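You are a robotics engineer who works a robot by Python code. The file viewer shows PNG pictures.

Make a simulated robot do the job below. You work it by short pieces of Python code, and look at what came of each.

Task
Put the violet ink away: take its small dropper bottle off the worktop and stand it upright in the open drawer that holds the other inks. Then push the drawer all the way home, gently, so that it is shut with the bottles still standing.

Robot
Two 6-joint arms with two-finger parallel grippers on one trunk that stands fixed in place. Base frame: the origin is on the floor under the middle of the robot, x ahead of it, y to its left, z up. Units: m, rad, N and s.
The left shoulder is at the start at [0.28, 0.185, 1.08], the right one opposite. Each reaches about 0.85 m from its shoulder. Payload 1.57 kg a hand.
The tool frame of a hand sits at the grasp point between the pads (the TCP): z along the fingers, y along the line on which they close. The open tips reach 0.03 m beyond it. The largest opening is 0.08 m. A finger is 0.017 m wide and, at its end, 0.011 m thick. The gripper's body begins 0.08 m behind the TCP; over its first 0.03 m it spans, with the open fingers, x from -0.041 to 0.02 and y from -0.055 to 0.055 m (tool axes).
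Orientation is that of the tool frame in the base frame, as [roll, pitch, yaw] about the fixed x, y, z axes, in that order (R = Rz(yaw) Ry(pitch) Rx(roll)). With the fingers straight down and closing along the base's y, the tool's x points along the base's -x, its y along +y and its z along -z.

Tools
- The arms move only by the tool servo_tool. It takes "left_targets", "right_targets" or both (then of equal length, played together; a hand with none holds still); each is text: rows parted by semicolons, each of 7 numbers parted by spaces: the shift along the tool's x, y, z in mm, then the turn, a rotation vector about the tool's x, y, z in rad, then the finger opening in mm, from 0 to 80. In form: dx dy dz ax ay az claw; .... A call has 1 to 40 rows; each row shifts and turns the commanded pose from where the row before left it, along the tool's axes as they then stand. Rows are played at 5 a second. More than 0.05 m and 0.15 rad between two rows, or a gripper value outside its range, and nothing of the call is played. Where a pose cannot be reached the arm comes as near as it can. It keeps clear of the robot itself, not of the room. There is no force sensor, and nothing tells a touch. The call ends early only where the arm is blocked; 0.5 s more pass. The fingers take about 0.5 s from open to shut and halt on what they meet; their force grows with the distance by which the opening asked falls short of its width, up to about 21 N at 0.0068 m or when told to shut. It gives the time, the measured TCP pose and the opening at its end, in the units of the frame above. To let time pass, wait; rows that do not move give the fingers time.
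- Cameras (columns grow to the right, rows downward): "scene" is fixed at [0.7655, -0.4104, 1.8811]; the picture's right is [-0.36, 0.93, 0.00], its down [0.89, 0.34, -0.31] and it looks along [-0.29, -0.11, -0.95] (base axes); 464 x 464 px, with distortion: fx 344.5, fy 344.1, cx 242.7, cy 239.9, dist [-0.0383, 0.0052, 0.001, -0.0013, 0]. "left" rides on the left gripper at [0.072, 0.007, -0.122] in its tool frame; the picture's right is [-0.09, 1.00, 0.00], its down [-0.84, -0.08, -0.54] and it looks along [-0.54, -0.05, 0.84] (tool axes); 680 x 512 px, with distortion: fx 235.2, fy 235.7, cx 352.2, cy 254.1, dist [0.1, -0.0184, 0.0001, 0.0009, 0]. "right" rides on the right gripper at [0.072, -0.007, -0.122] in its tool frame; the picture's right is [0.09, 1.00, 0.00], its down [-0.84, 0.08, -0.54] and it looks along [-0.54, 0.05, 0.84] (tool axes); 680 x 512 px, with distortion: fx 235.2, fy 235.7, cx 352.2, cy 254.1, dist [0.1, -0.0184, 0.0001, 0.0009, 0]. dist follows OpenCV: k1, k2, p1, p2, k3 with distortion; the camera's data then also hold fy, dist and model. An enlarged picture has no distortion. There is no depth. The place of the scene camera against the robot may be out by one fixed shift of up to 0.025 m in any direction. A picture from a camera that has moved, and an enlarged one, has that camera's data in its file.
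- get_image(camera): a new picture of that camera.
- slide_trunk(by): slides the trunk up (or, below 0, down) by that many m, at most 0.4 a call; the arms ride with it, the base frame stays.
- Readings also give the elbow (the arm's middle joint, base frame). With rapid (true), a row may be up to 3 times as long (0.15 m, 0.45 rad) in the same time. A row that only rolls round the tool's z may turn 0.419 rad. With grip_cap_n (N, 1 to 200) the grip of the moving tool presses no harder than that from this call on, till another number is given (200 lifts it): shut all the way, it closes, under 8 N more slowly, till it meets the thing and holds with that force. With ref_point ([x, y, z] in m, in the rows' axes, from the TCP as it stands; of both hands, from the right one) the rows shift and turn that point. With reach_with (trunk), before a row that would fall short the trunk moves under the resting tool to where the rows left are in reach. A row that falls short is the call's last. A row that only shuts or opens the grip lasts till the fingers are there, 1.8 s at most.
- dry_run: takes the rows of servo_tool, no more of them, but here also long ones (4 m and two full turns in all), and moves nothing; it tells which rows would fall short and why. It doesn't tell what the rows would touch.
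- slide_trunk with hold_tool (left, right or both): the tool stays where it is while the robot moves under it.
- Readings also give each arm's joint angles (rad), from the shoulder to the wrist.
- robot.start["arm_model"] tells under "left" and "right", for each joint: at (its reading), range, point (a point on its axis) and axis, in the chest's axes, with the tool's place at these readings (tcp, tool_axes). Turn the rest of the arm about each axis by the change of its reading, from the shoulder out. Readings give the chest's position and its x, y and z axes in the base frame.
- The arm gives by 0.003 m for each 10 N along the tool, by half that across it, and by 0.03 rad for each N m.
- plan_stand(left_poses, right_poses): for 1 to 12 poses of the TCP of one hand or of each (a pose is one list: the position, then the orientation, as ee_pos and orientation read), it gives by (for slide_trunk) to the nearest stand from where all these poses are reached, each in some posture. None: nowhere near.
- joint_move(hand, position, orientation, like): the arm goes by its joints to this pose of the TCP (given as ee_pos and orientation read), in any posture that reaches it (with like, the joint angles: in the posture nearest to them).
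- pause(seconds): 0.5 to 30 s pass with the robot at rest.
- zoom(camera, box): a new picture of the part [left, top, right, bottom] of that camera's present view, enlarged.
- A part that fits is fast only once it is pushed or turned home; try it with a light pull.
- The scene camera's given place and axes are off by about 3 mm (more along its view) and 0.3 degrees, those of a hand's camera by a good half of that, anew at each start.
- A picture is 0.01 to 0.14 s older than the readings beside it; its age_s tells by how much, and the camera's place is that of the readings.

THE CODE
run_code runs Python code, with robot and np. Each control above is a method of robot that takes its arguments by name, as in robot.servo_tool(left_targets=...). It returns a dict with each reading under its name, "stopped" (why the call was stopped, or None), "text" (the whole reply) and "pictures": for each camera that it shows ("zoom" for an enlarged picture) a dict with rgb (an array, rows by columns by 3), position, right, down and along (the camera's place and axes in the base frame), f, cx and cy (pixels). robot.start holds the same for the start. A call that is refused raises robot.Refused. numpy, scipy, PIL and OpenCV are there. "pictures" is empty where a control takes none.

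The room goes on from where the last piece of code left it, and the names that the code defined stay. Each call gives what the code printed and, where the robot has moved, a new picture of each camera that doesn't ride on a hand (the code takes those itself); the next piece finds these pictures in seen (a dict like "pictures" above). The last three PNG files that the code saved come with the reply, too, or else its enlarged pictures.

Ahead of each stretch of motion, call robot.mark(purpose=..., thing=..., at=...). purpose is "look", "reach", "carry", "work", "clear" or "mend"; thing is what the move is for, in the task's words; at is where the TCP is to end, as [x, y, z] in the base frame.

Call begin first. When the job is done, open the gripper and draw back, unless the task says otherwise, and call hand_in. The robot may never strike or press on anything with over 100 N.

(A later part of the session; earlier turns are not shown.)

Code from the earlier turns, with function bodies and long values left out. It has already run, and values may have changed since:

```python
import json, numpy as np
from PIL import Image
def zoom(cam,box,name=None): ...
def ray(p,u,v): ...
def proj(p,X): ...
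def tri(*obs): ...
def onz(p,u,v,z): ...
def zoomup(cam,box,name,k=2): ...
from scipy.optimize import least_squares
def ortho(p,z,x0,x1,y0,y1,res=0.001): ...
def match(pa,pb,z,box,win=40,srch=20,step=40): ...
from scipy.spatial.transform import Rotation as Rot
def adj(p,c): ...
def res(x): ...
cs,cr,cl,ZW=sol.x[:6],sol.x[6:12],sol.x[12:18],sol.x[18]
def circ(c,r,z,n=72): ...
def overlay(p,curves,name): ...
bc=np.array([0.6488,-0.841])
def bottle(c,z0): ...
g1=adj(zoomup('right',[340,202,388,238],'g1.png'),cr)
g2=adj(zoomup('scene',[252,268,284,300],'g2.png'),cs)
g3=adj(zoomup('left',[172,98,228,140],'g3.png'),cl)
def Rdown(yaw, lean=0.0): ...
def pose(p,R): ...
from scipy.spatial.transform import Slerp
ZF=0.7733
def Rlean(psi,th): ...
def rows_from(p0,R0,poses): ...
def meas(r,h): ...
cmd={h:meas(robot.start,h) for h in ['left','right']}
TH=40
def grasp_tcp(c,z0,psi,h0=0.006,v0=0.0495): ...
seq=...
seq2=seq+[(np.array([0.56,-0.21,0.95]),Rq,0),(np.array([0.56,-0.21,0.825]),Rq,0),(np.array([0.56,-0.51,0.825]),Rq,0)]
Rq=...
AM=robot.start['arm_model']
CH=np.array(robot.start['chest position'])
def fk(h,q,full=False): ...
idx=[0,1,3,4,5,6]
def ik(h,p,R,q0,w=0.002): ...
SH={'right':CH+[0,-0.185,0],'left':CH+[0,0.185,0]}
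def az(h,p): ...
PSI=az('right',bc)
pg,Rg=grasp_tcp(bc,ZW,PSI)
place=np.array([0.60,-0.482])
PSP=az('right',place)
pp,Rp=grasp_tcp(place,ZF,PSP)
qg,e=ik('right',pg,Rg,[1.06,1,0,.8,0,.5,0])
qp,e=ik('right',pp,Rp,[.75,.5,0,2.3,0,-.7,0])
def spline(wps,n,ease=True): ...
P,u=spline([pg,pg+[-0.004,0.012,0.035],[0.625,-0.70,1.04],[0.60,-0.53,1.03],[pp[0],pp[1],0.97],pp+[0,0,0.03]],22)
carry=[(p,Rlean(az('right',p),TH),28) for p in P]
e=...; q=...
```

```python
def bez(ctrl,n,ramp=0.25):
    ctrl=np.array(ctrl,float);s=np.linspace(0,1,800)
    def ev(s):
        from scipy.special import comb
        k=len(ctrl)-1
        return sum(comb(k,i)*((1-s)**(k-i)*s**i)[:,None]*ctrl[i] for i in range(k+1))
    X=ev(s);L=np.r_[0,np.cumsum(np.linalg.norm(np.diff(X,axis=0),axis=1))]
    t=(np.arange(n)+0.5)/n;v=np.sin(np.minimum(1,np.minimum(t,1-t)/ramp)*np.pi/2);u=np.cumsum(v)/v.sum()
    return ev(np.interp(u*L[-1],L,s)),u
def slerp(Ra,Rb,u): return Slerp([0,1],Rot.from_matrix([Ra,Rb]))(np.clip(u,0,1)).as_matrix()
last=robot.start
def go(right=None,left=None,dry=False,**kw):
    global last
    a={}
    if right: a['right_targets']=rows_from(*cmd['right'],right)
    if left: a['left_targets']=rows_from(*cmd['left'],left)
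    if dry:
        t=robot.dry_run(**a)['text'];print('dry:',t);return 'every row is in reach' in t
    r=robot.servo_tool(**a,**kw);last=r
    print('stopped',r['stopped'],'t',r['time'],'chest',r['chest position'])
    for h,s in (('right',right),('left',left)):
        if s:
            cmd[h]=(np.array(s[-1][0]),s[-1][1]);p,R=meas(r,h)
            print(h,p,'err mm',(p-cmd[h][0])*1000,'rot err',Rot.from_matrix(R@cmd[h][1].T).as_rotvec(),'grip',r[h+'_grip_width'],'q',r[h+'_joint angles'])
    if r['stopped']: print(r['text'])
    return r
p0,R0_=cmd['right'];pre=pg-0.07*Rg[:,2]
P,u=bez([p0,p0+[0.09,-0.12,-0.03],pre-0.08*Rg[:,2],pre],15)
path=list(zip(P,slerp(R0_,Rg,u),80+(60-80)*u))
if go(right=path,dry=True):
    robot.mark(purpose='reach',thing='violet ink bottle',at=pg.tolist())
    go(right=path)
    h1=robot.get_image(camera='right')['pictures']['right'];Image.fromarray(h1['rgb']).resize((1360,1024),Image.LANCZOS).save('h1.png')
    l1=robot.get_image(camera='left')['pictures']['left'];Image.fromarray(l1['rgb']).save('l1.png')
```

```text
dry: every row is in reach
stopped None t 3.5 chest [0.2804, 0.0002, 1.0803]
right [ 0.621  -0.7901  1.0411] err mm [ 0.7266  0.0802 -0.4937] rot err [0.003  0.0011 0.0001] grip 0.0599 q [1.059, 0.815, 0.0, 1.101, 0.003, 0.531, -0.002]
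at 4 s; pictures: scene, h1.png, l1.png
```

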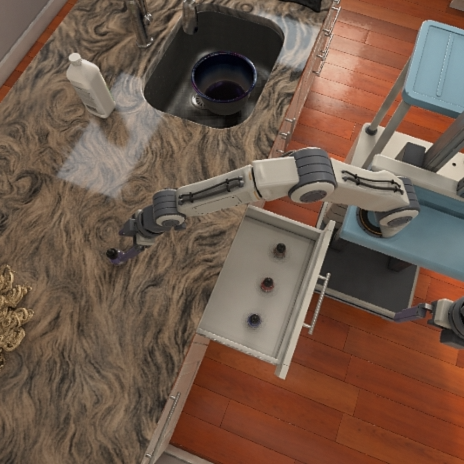

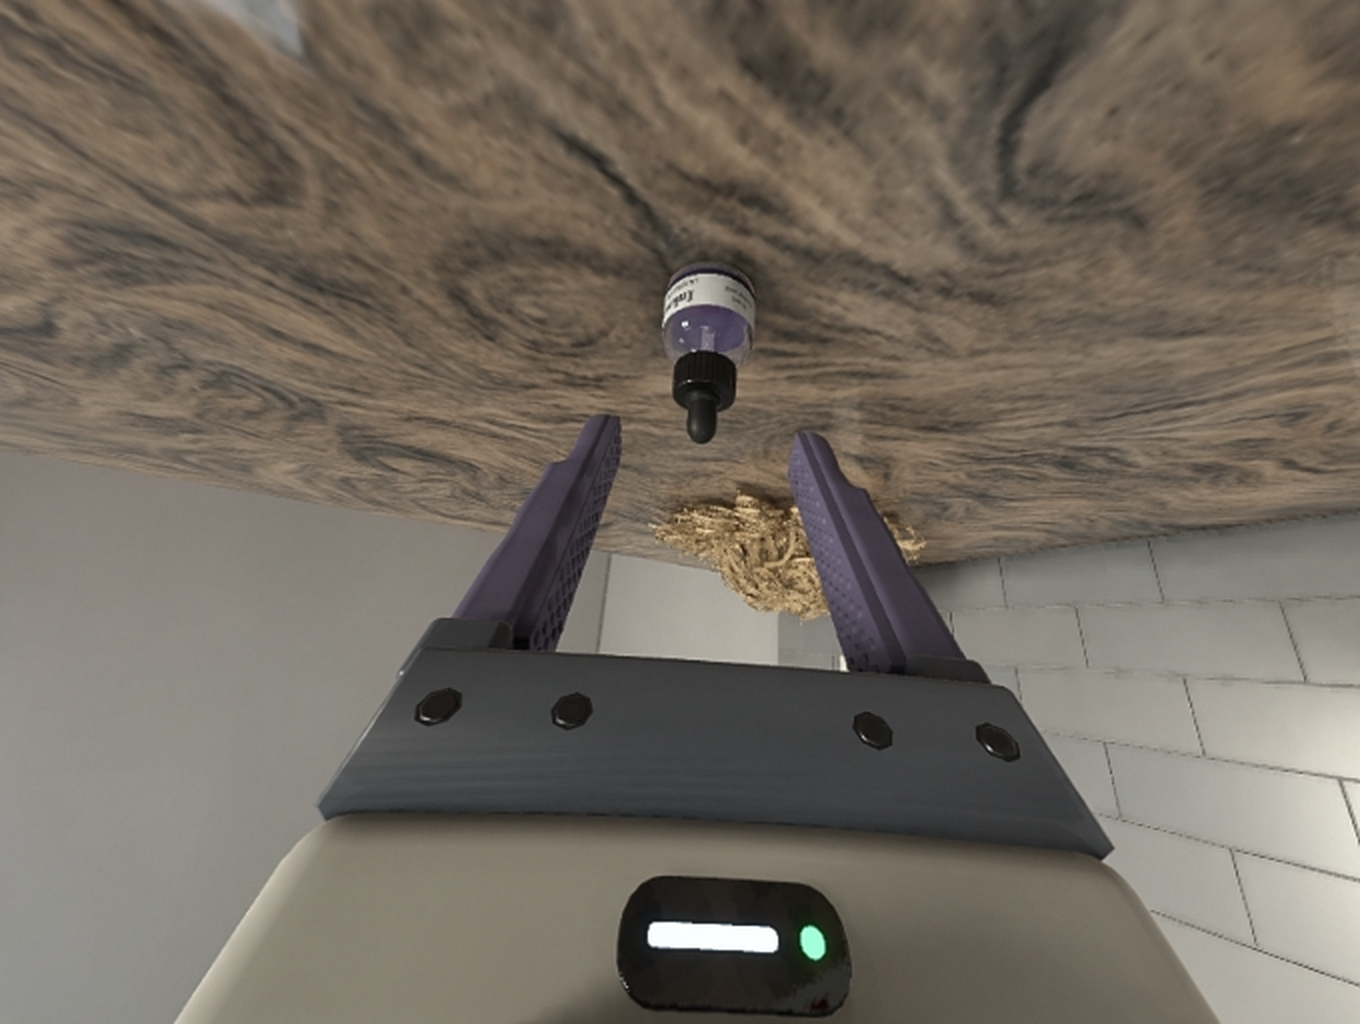

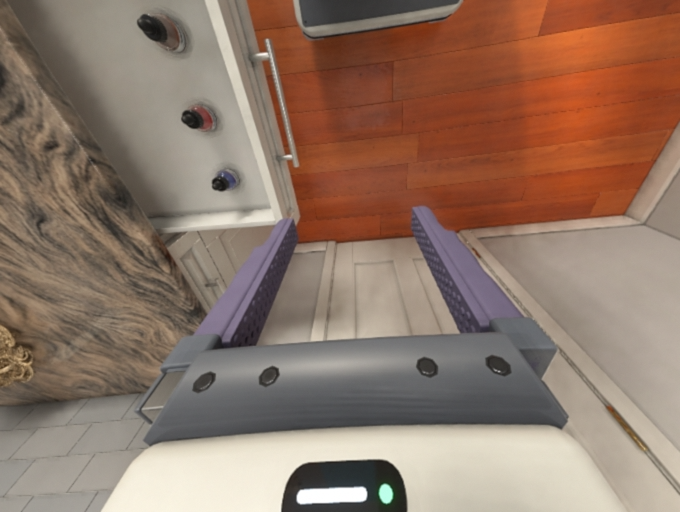

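```python
R_start=meas(robot.start,'right')[1]
def adjR(p,Rtool):
    T=Rtool@R_start.T
    return adj(p,np.r_[T@cr[:3],T@cr[3:]])
k1=adjR(zoomup('right',[280,120,430,232],'k1.png'),meas(last,'right')[1])
def bottle(c,z0):
    return [(circ(c,0.021,z0+0.001),(255,255,0)),(circ(c,0.0213,z0+0.032),(0,255,0)),(circ(c,0.0147,z0+0.0445),(255,0,0)),(circ(c,0.0147,z0+0.0582),(0,255,255)),(circ(c,0.002,z0+0.0814),(255,0,255))]
pt,Rt=meas(last,'right')
def fingers(pt,Rt,g):
    out=[]
    for s in (-1,1):
        Q=np.array([[0.0085,s*g/2,0],[0.0085,s*g/2,0.03],[-0.0085,s*g/2,0.03],[-0.0085,s*g/2,0]])
        out.append((pt+Q@Rt.T,(255,128,0)))
    return out
overlay(k1,bottle(bc,ZW)+fingers(pt,Rt,0.06),'o1.png')
k2=adj(zoomup('scene',[96,195,196,285],'k2.png'),cs)
```

```text
at 4 s; pictures: k1.png, o1.png, k2.png
```

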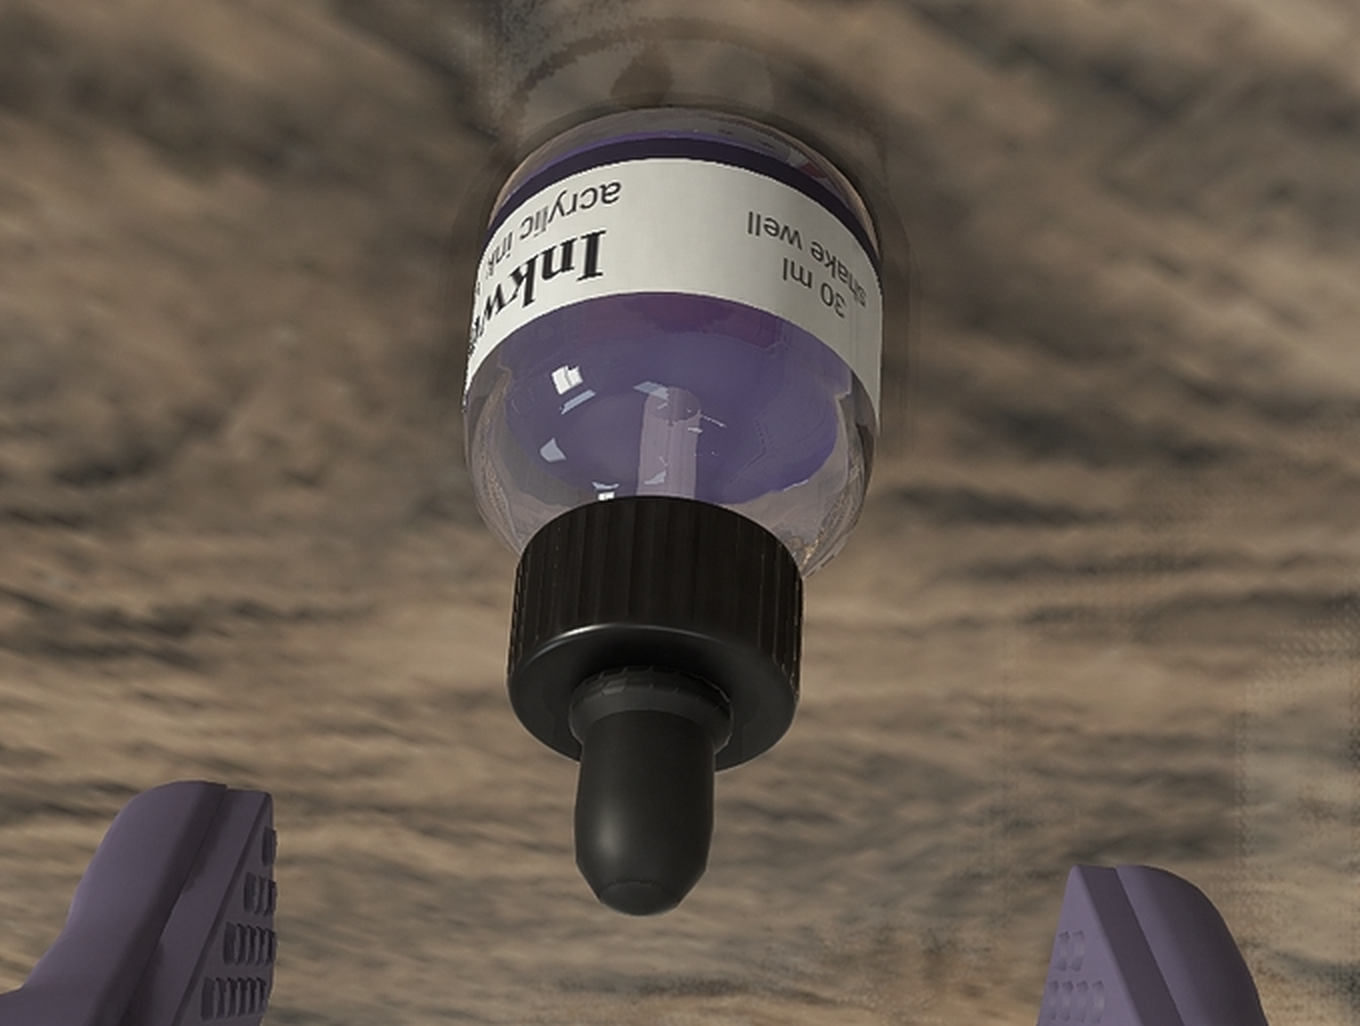

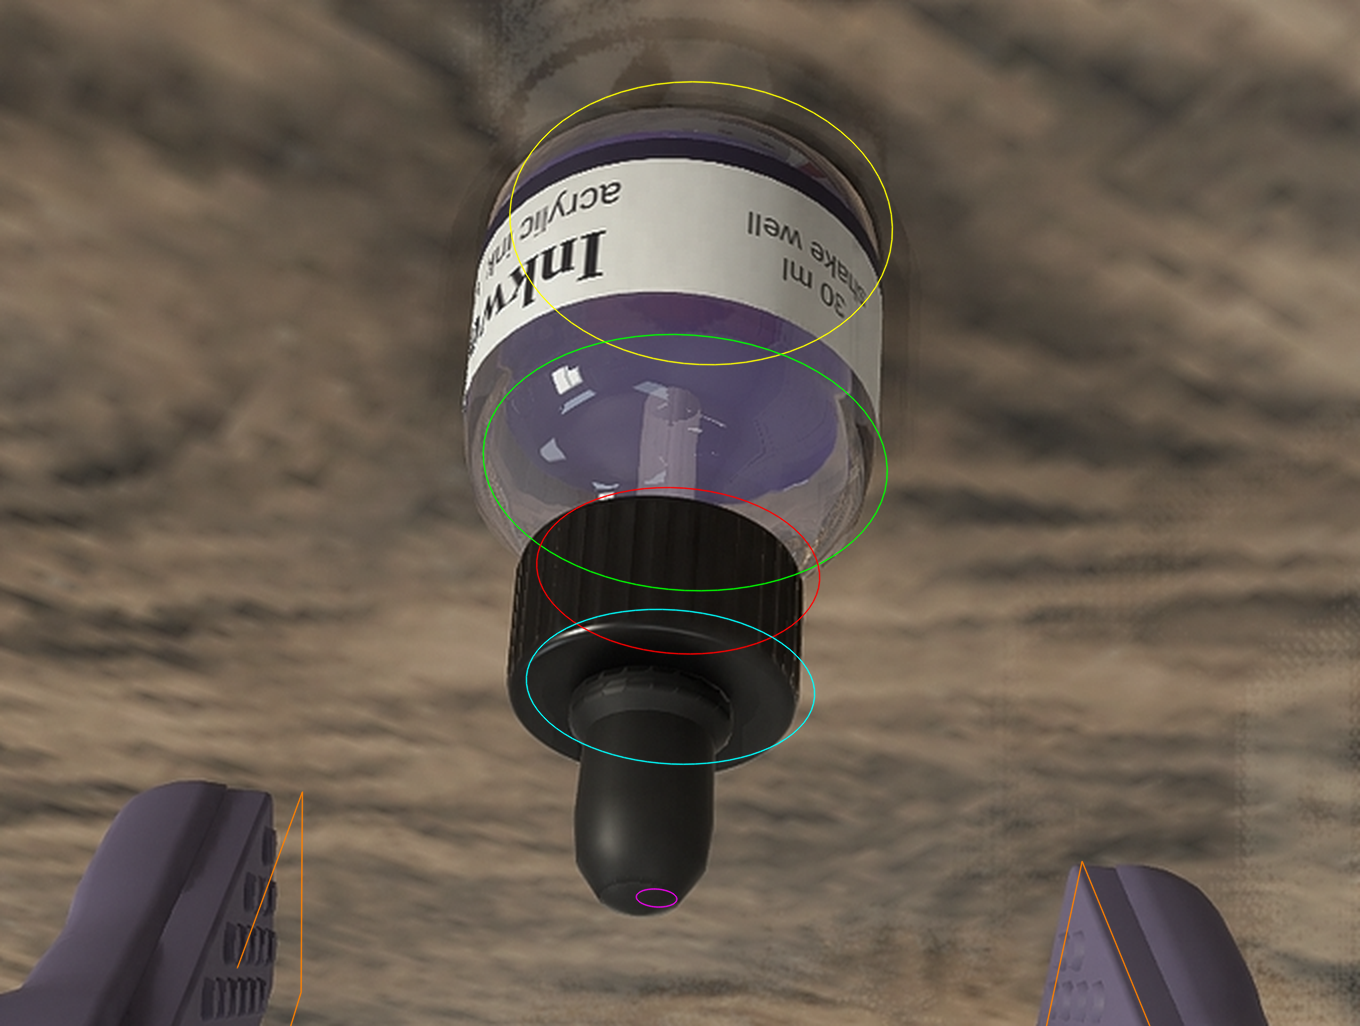

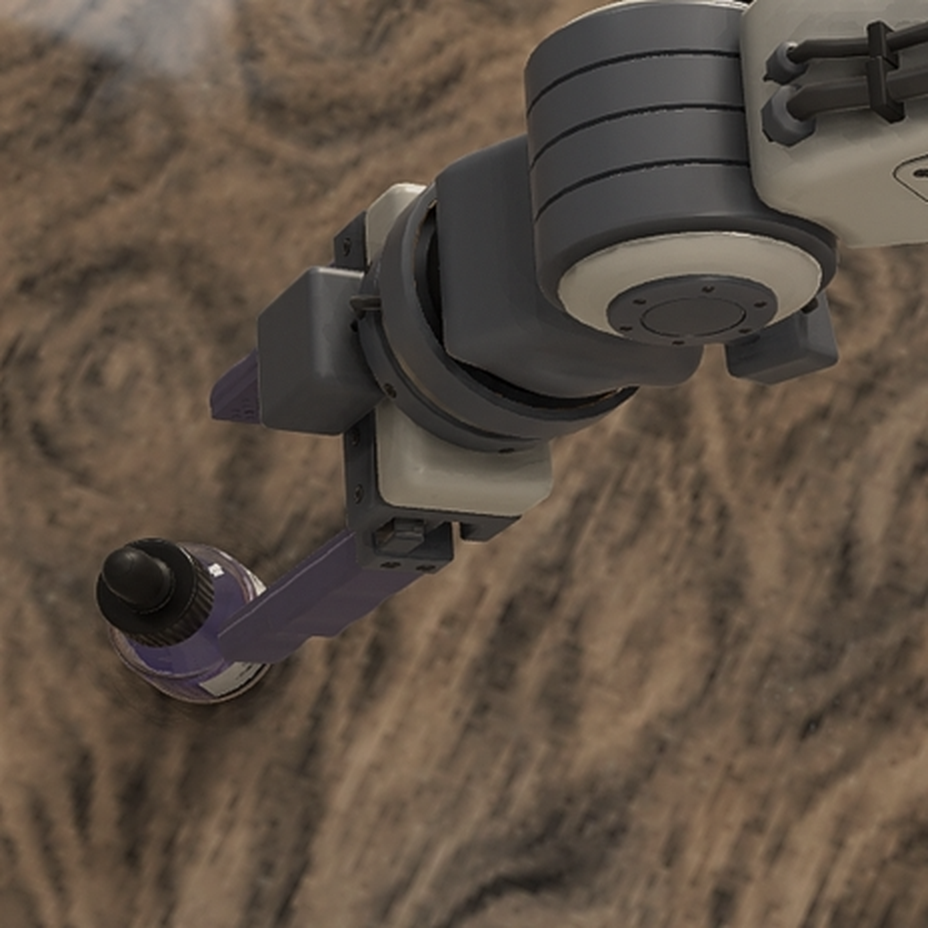

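```python
pg2=pg+[0,0,0.0008]
P,u=bez([cmd['right'][0],pg2],5,0.4)
path=[(p,Rg,60-14*k) for p,k in zip(P,u)]+[(pg2,Rg,46),(pg2,Rg,0)]
go(right=path,grip_cap_n=16)
pt,Rt=meas(last,'right')
k3=adjR(zoomup('right',[270,130,440,290],'k3.png'),Rt)
k4=adj(zoomup('scene',[90,220,150,280],'k4.png'),cs)
```

```text
stopped None t 6.1 chest [0.2804, 0.0003, 1.0803]
right [ 0.6423 -0.827   0.9892] err mm [0.0021 2.4165 0.4294] rot err [-0.0001  0.0005 -0.0007] grip 0.0291 q [1.058, 1.063, 0.0, 0.792, 0.0, 0.588, 0.0]
at 6 s; pictures: scene, k3.png, k4.png
```

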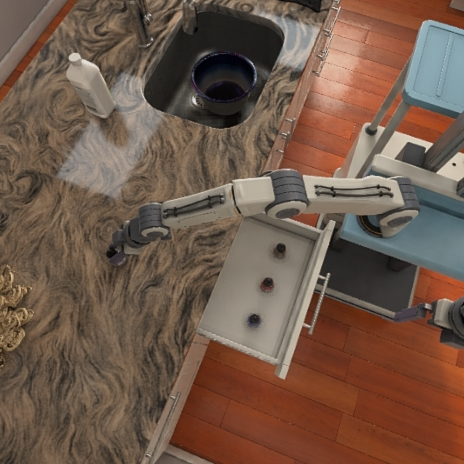

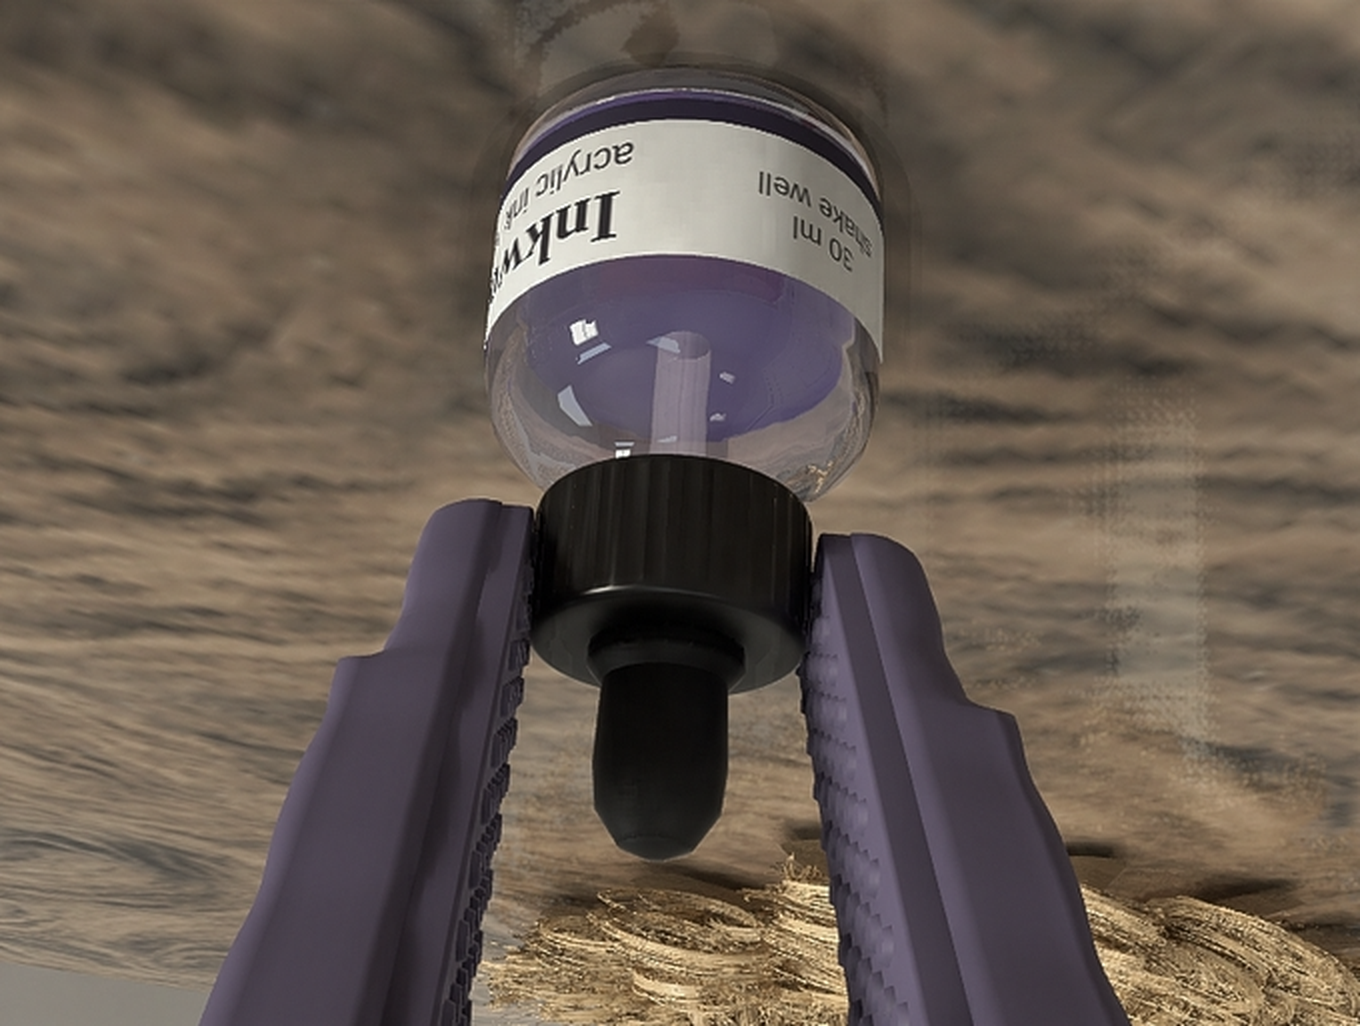

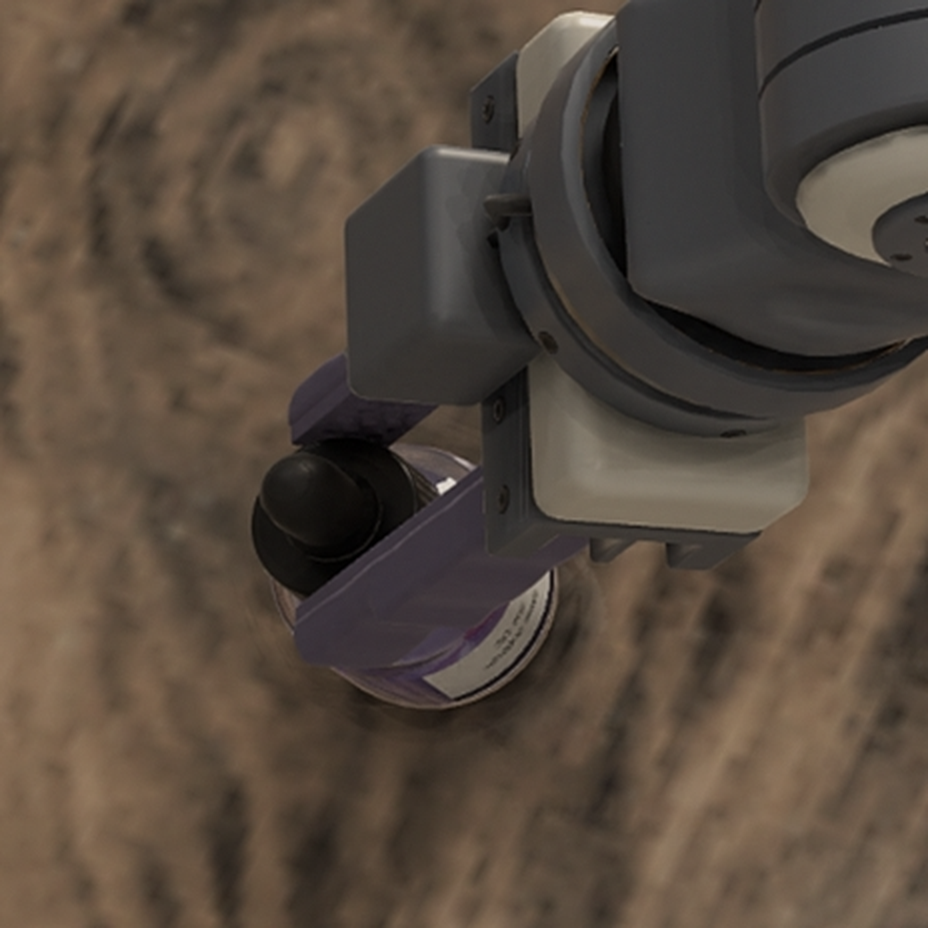

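```python
print('fk',fk('right',last['right_joint angles'])[0], 'cmd',cmd['right'][0])
pg2=cmd['right'][0]
ZW2=0.9162
dz=pg2[2]-ZW2   # TCP height over the bottle's base
pp=np.array([pp[0],pp[1],ZF+dz]);print(pp,dz)
P,u=spline([pg2,pg2+[-0.003,0.008,0.03],[0.626,-0.72,1.04],[0.60,-0.535,1.03],[pp[0],pp[1],0.965],pp+[0,0,0.02]],22)
off=PSI-az('right',pg2)
carry=[(p,Rlean(az('right',p)+off,TH),0) for p in P]
print(off)
if go(right=carry+[(pp,carry[-1][1],0)],dry=True):
    robot.mark(purpose='carry',thing='violet ink bottle',at=pp.tolist())
    go(right=carry)
    pt,Rt=meas(last,'right')
    h2=robot.get_image(camera='right')['pictures']['right'];Image.fromarray(h2['rgb']).resize((1360,1024),Image.LANCZOS).save('h2.png')
    k5=adjR(zoomup('right',[270,130,440,290],'k5.png'),Rt)
    k6=adj(zoomup('left',[20,20,260,220],'k6.png'),cl)
```

```text
fk [ 0.6428 -0.8284  0.9892] cmd [ 0.6423 -0.8294  0.9888]
[ 0.5903 -0.473   0.8459] 0.07257055677478474
0.0
dry: every row is in reach
stopped None t 10.9 chest [0.2804, 0.0003, 1.0803]
right [ 0.5898 -0.4728  0.8657] err mm [-0.4739  0.1525 -0.1706] rot err [-0.0001  0.0017 -0.0014] grip 0.029 q [0.747, 0.623, 0.0, 2.44, 0.003, -0.614, -0.002]
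at 11 s; pictures: scene, h2.png, k5.png, k6.png
```

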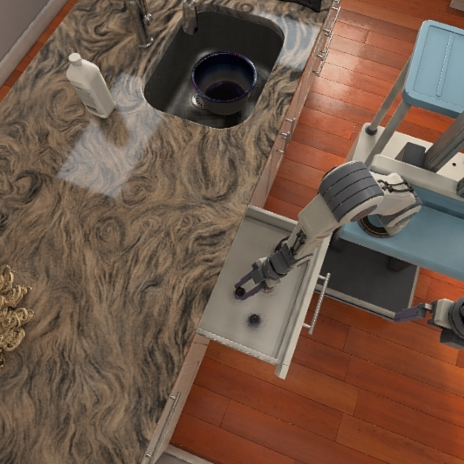

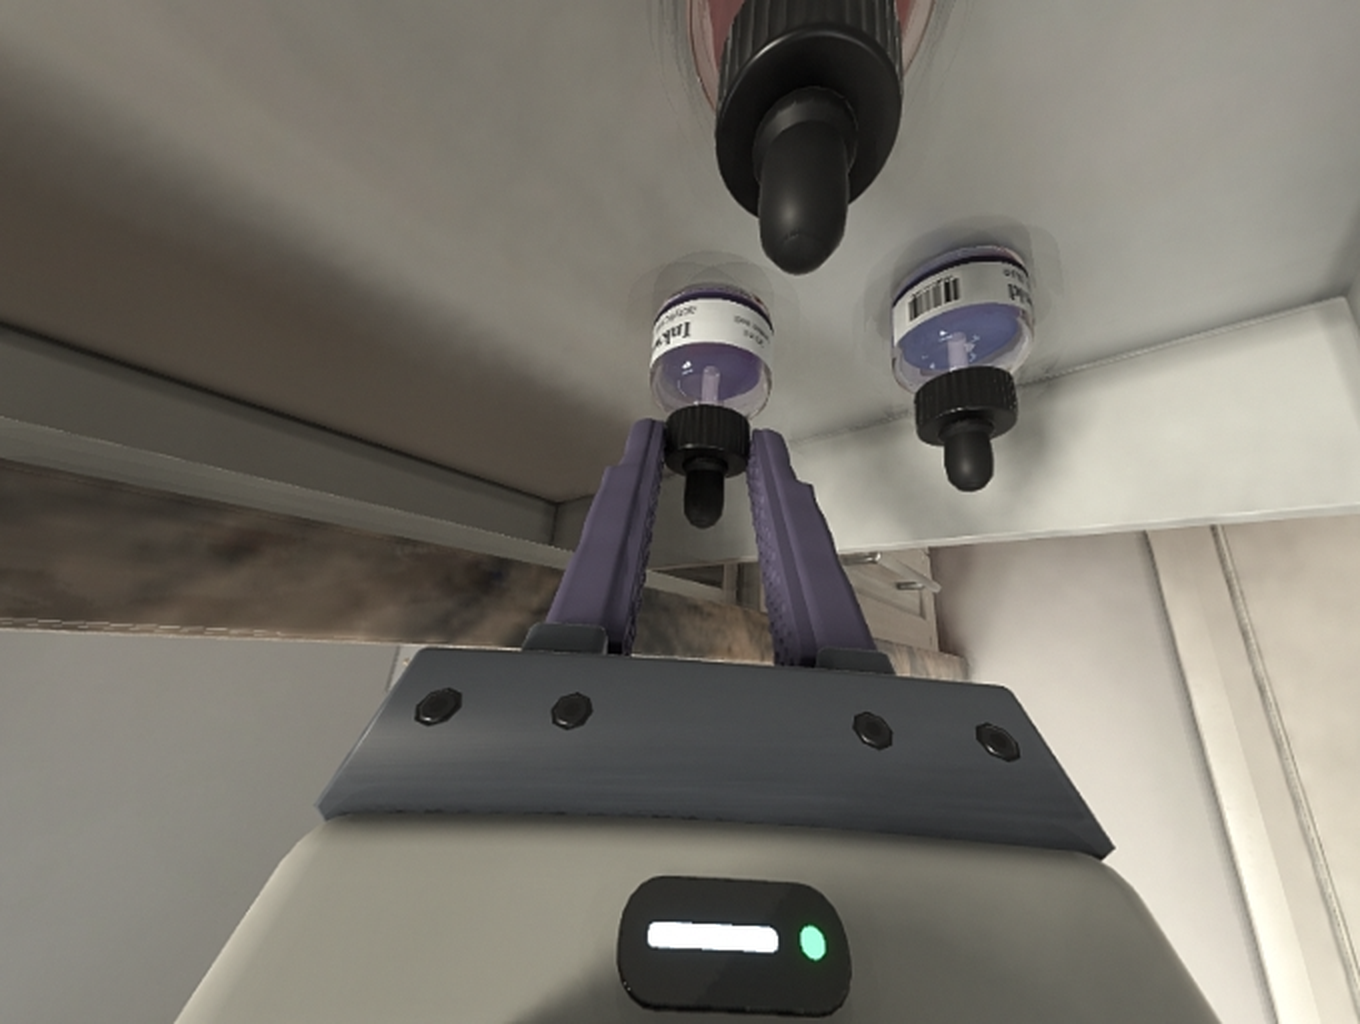

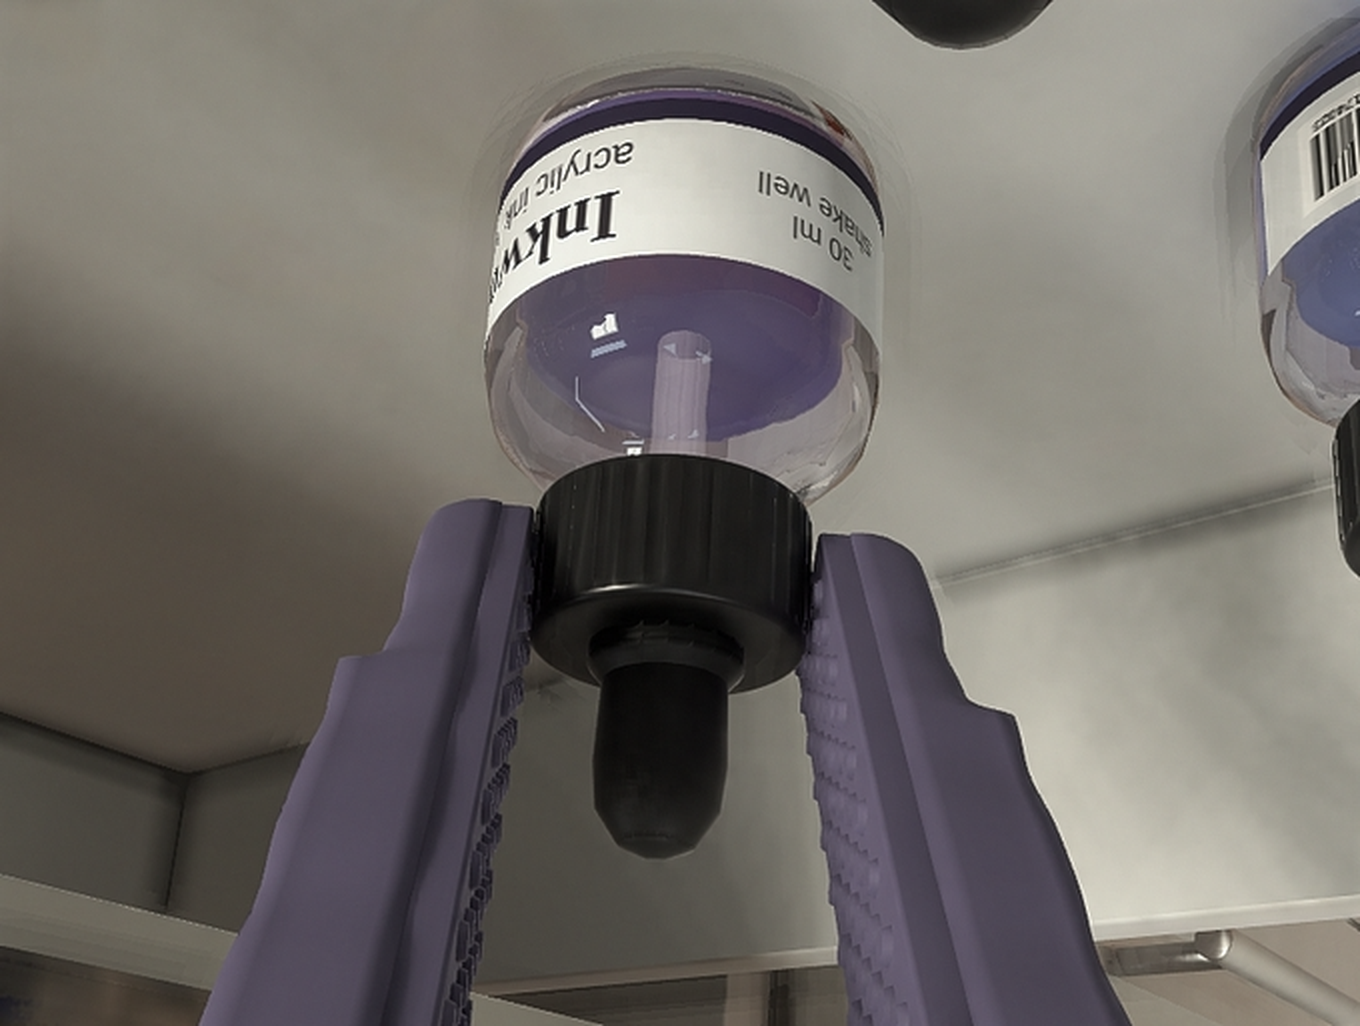

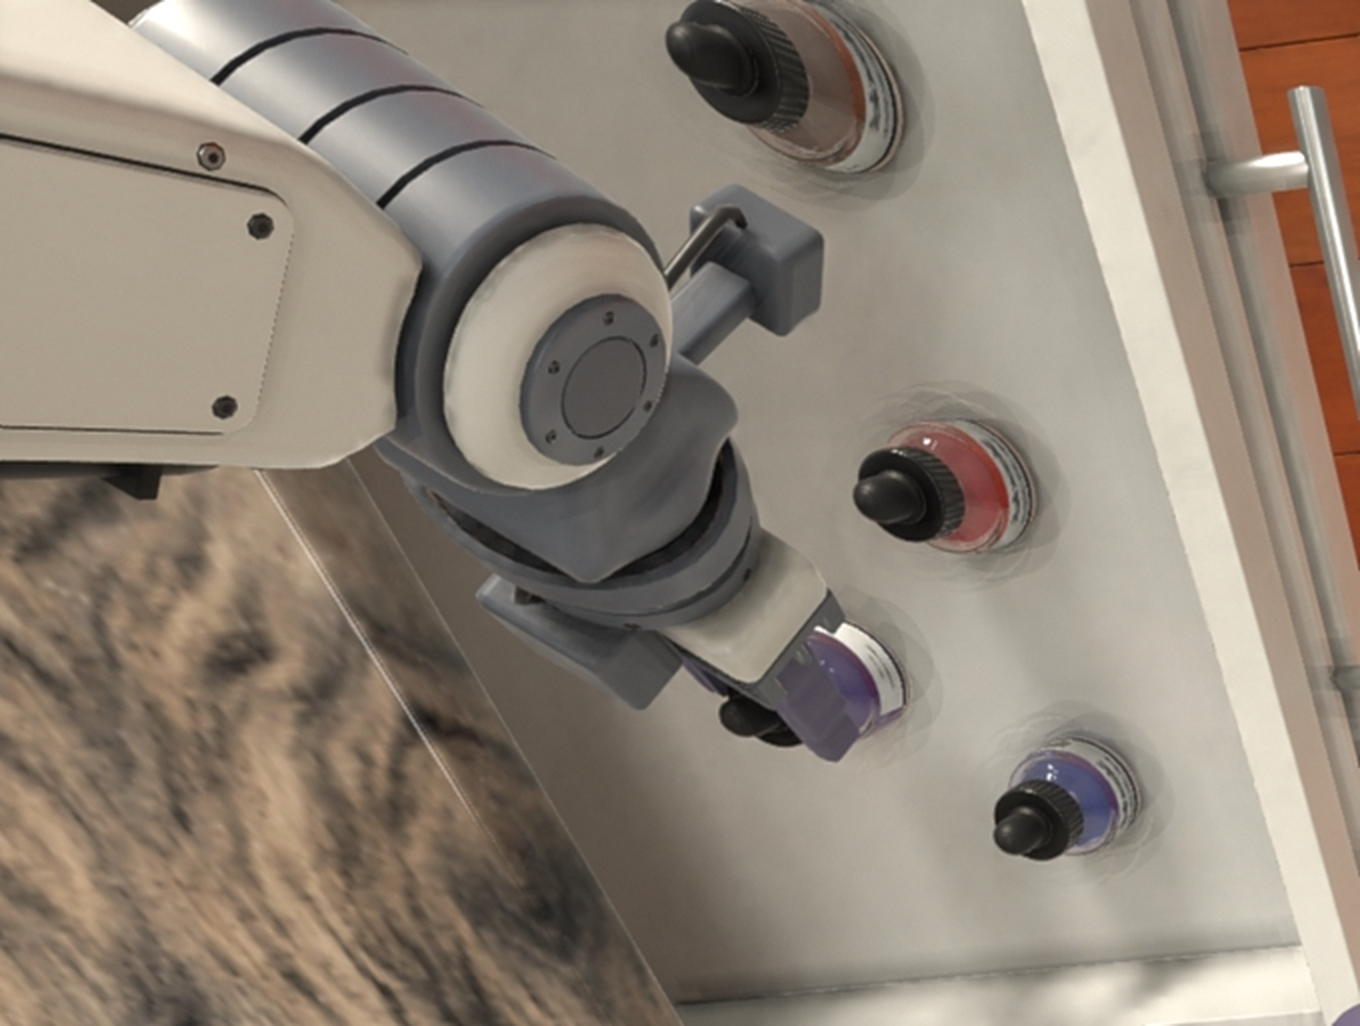

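```python
k7=adjR(zoomup('right',[320,110,530,275],'k7.png'),Rt)
k8=adj(zoomup('scene',[222,275,276,332],'k8.png'),cs)
vb=np.array(pt[:2])+0.0133*np.array([np.cos(np.radians(PSP)),np.sin(np.radians(PSP))])
overlay(k7,bottle(vb,pt[2]-dz)+bottle([0.6595,-0.415],ZF)+bottle([0.5398,-0.4148],ZF),'o1.png')
```

```text
at 11 s; pictures: k7.png, k8.png, o1.png
```

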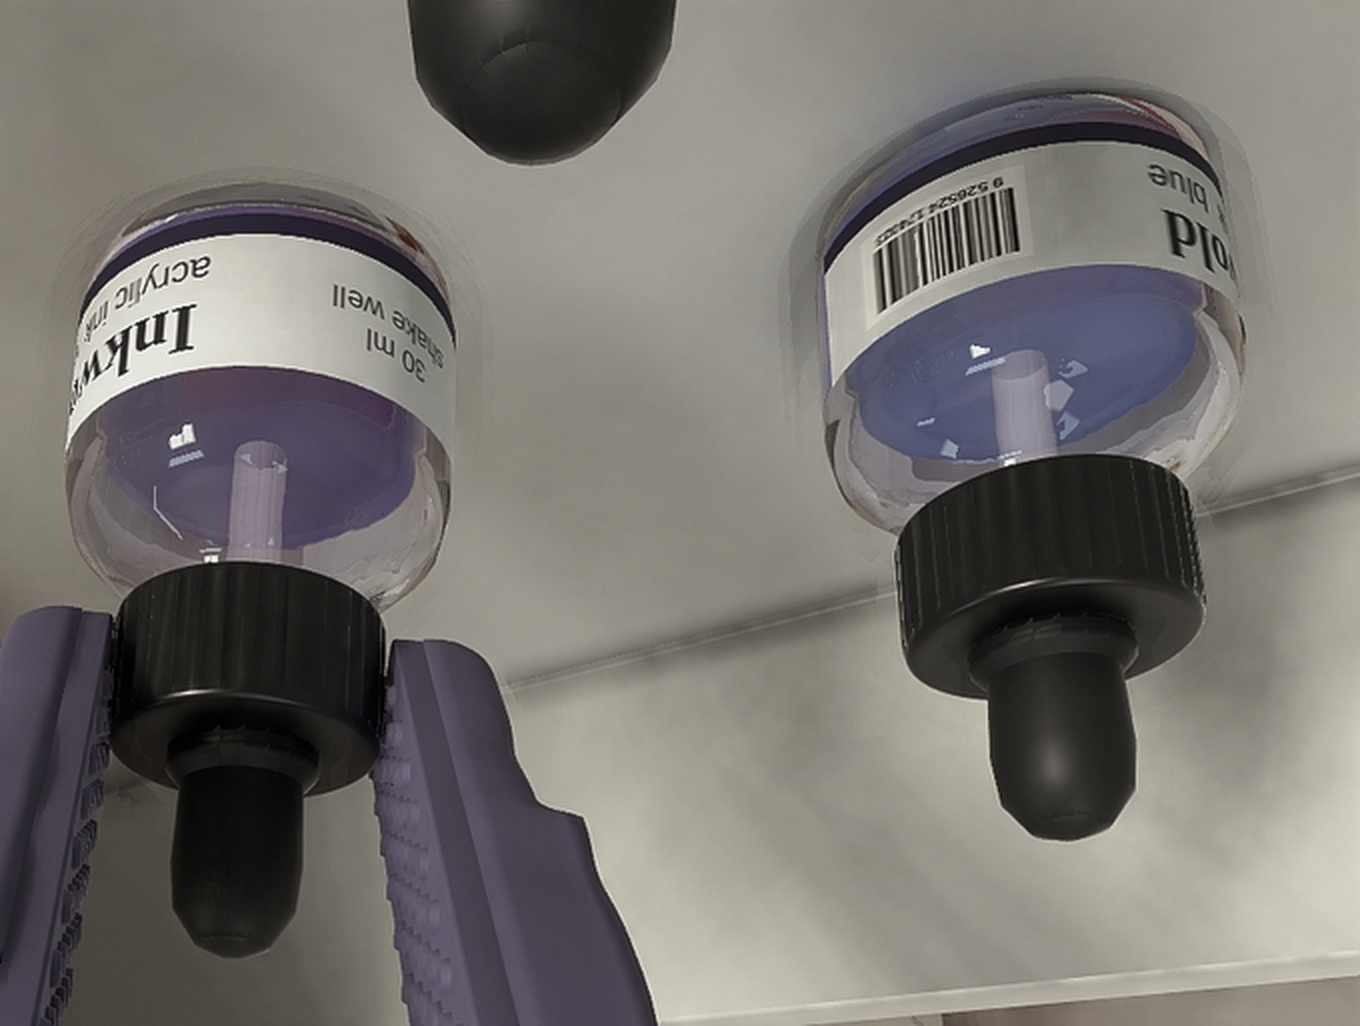

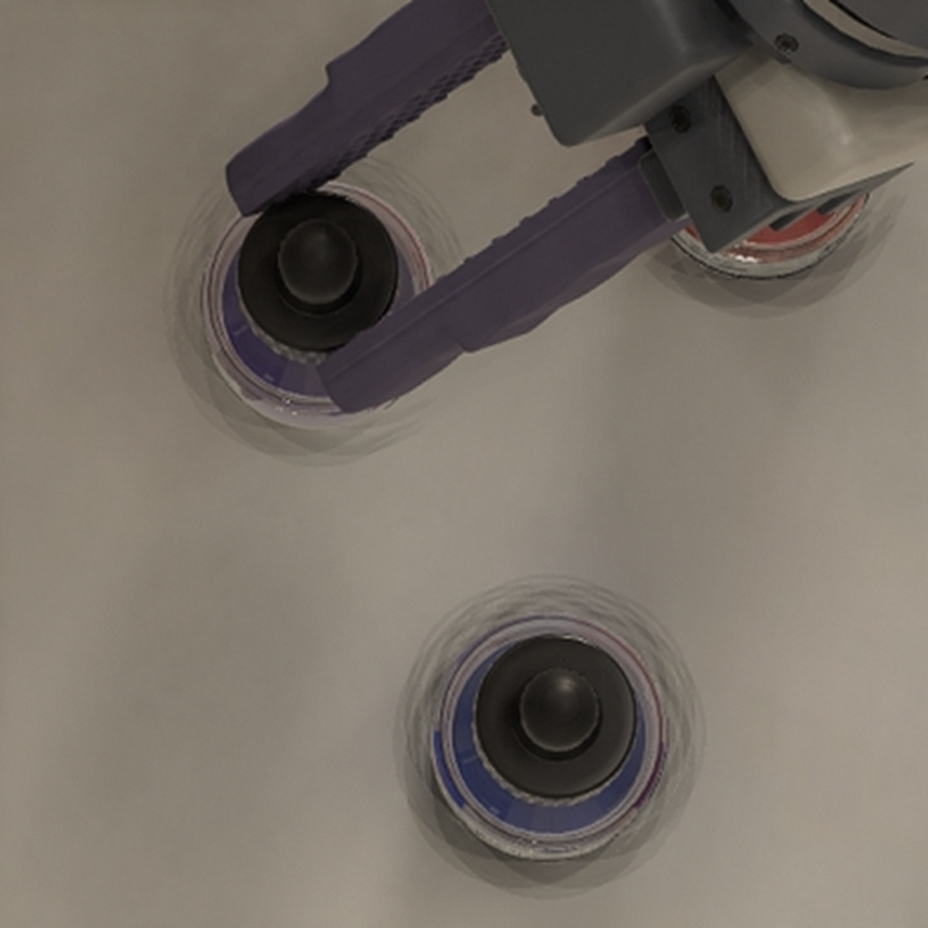

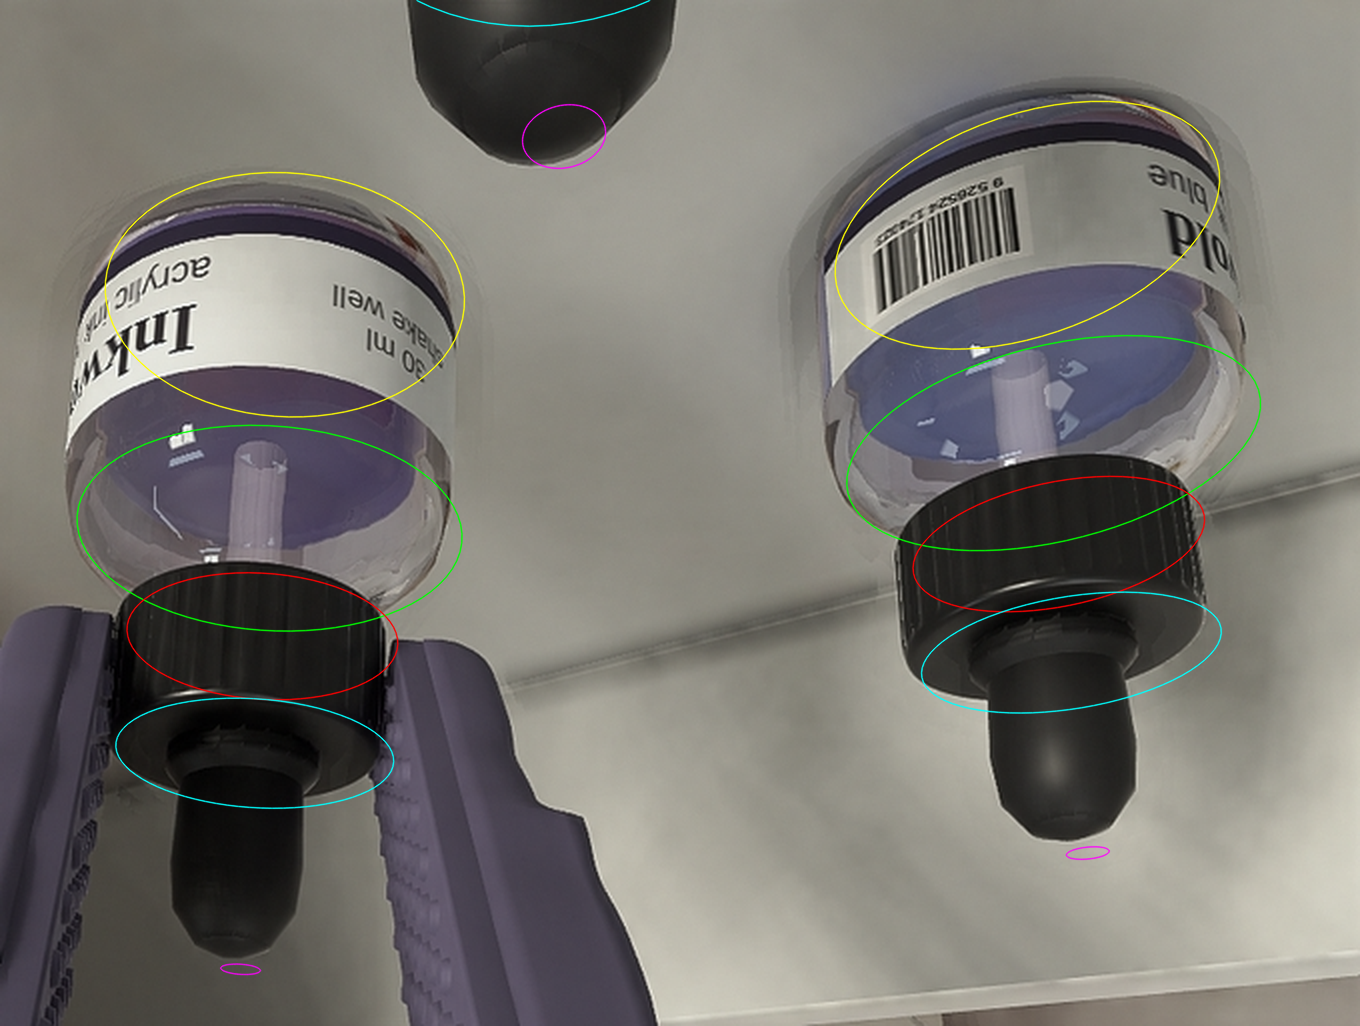

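```python
v1=tri((k7,246,742),(k8,318,272));b1_=tri((k7,1053,638),(k8,556,717))
v2=tri((k7,235,952),(k8,318,258));b2_=tri((k7,1069,834),(k8,561,706))
print(v1,b1_,v2,b2_)
print('drop',v1[0][2]-b1_[0][2],v2[0][2]-b2_[0][2])
k9=adjR(zoomup('right',[400,250,500,340],'k9.png'),Rt)
k10=adj(zoomup('left',[130,200,240,320],'k10.png'),cl)
k11=adj(zoomup('scene',[130,320,240,464],'k11.png',3),cs)
```

```text
(array([ 0.601 , -0.4842,  0.8485]), [0.2, 0.2]) (array([ 0.6587, -0.4153,  0.8293]), [0.5, 0.5]) (array([ 0.602 , -0.484 ,  0.8718]), [0.6, 0.6]) (array([ 0.6588, -0.4156,  0.8526]), [0.8, 0.8])
drop 0.019187137216568617 0.019230890492304087
at 11 s; pictures: k9.png, k10.png, k11.png
```

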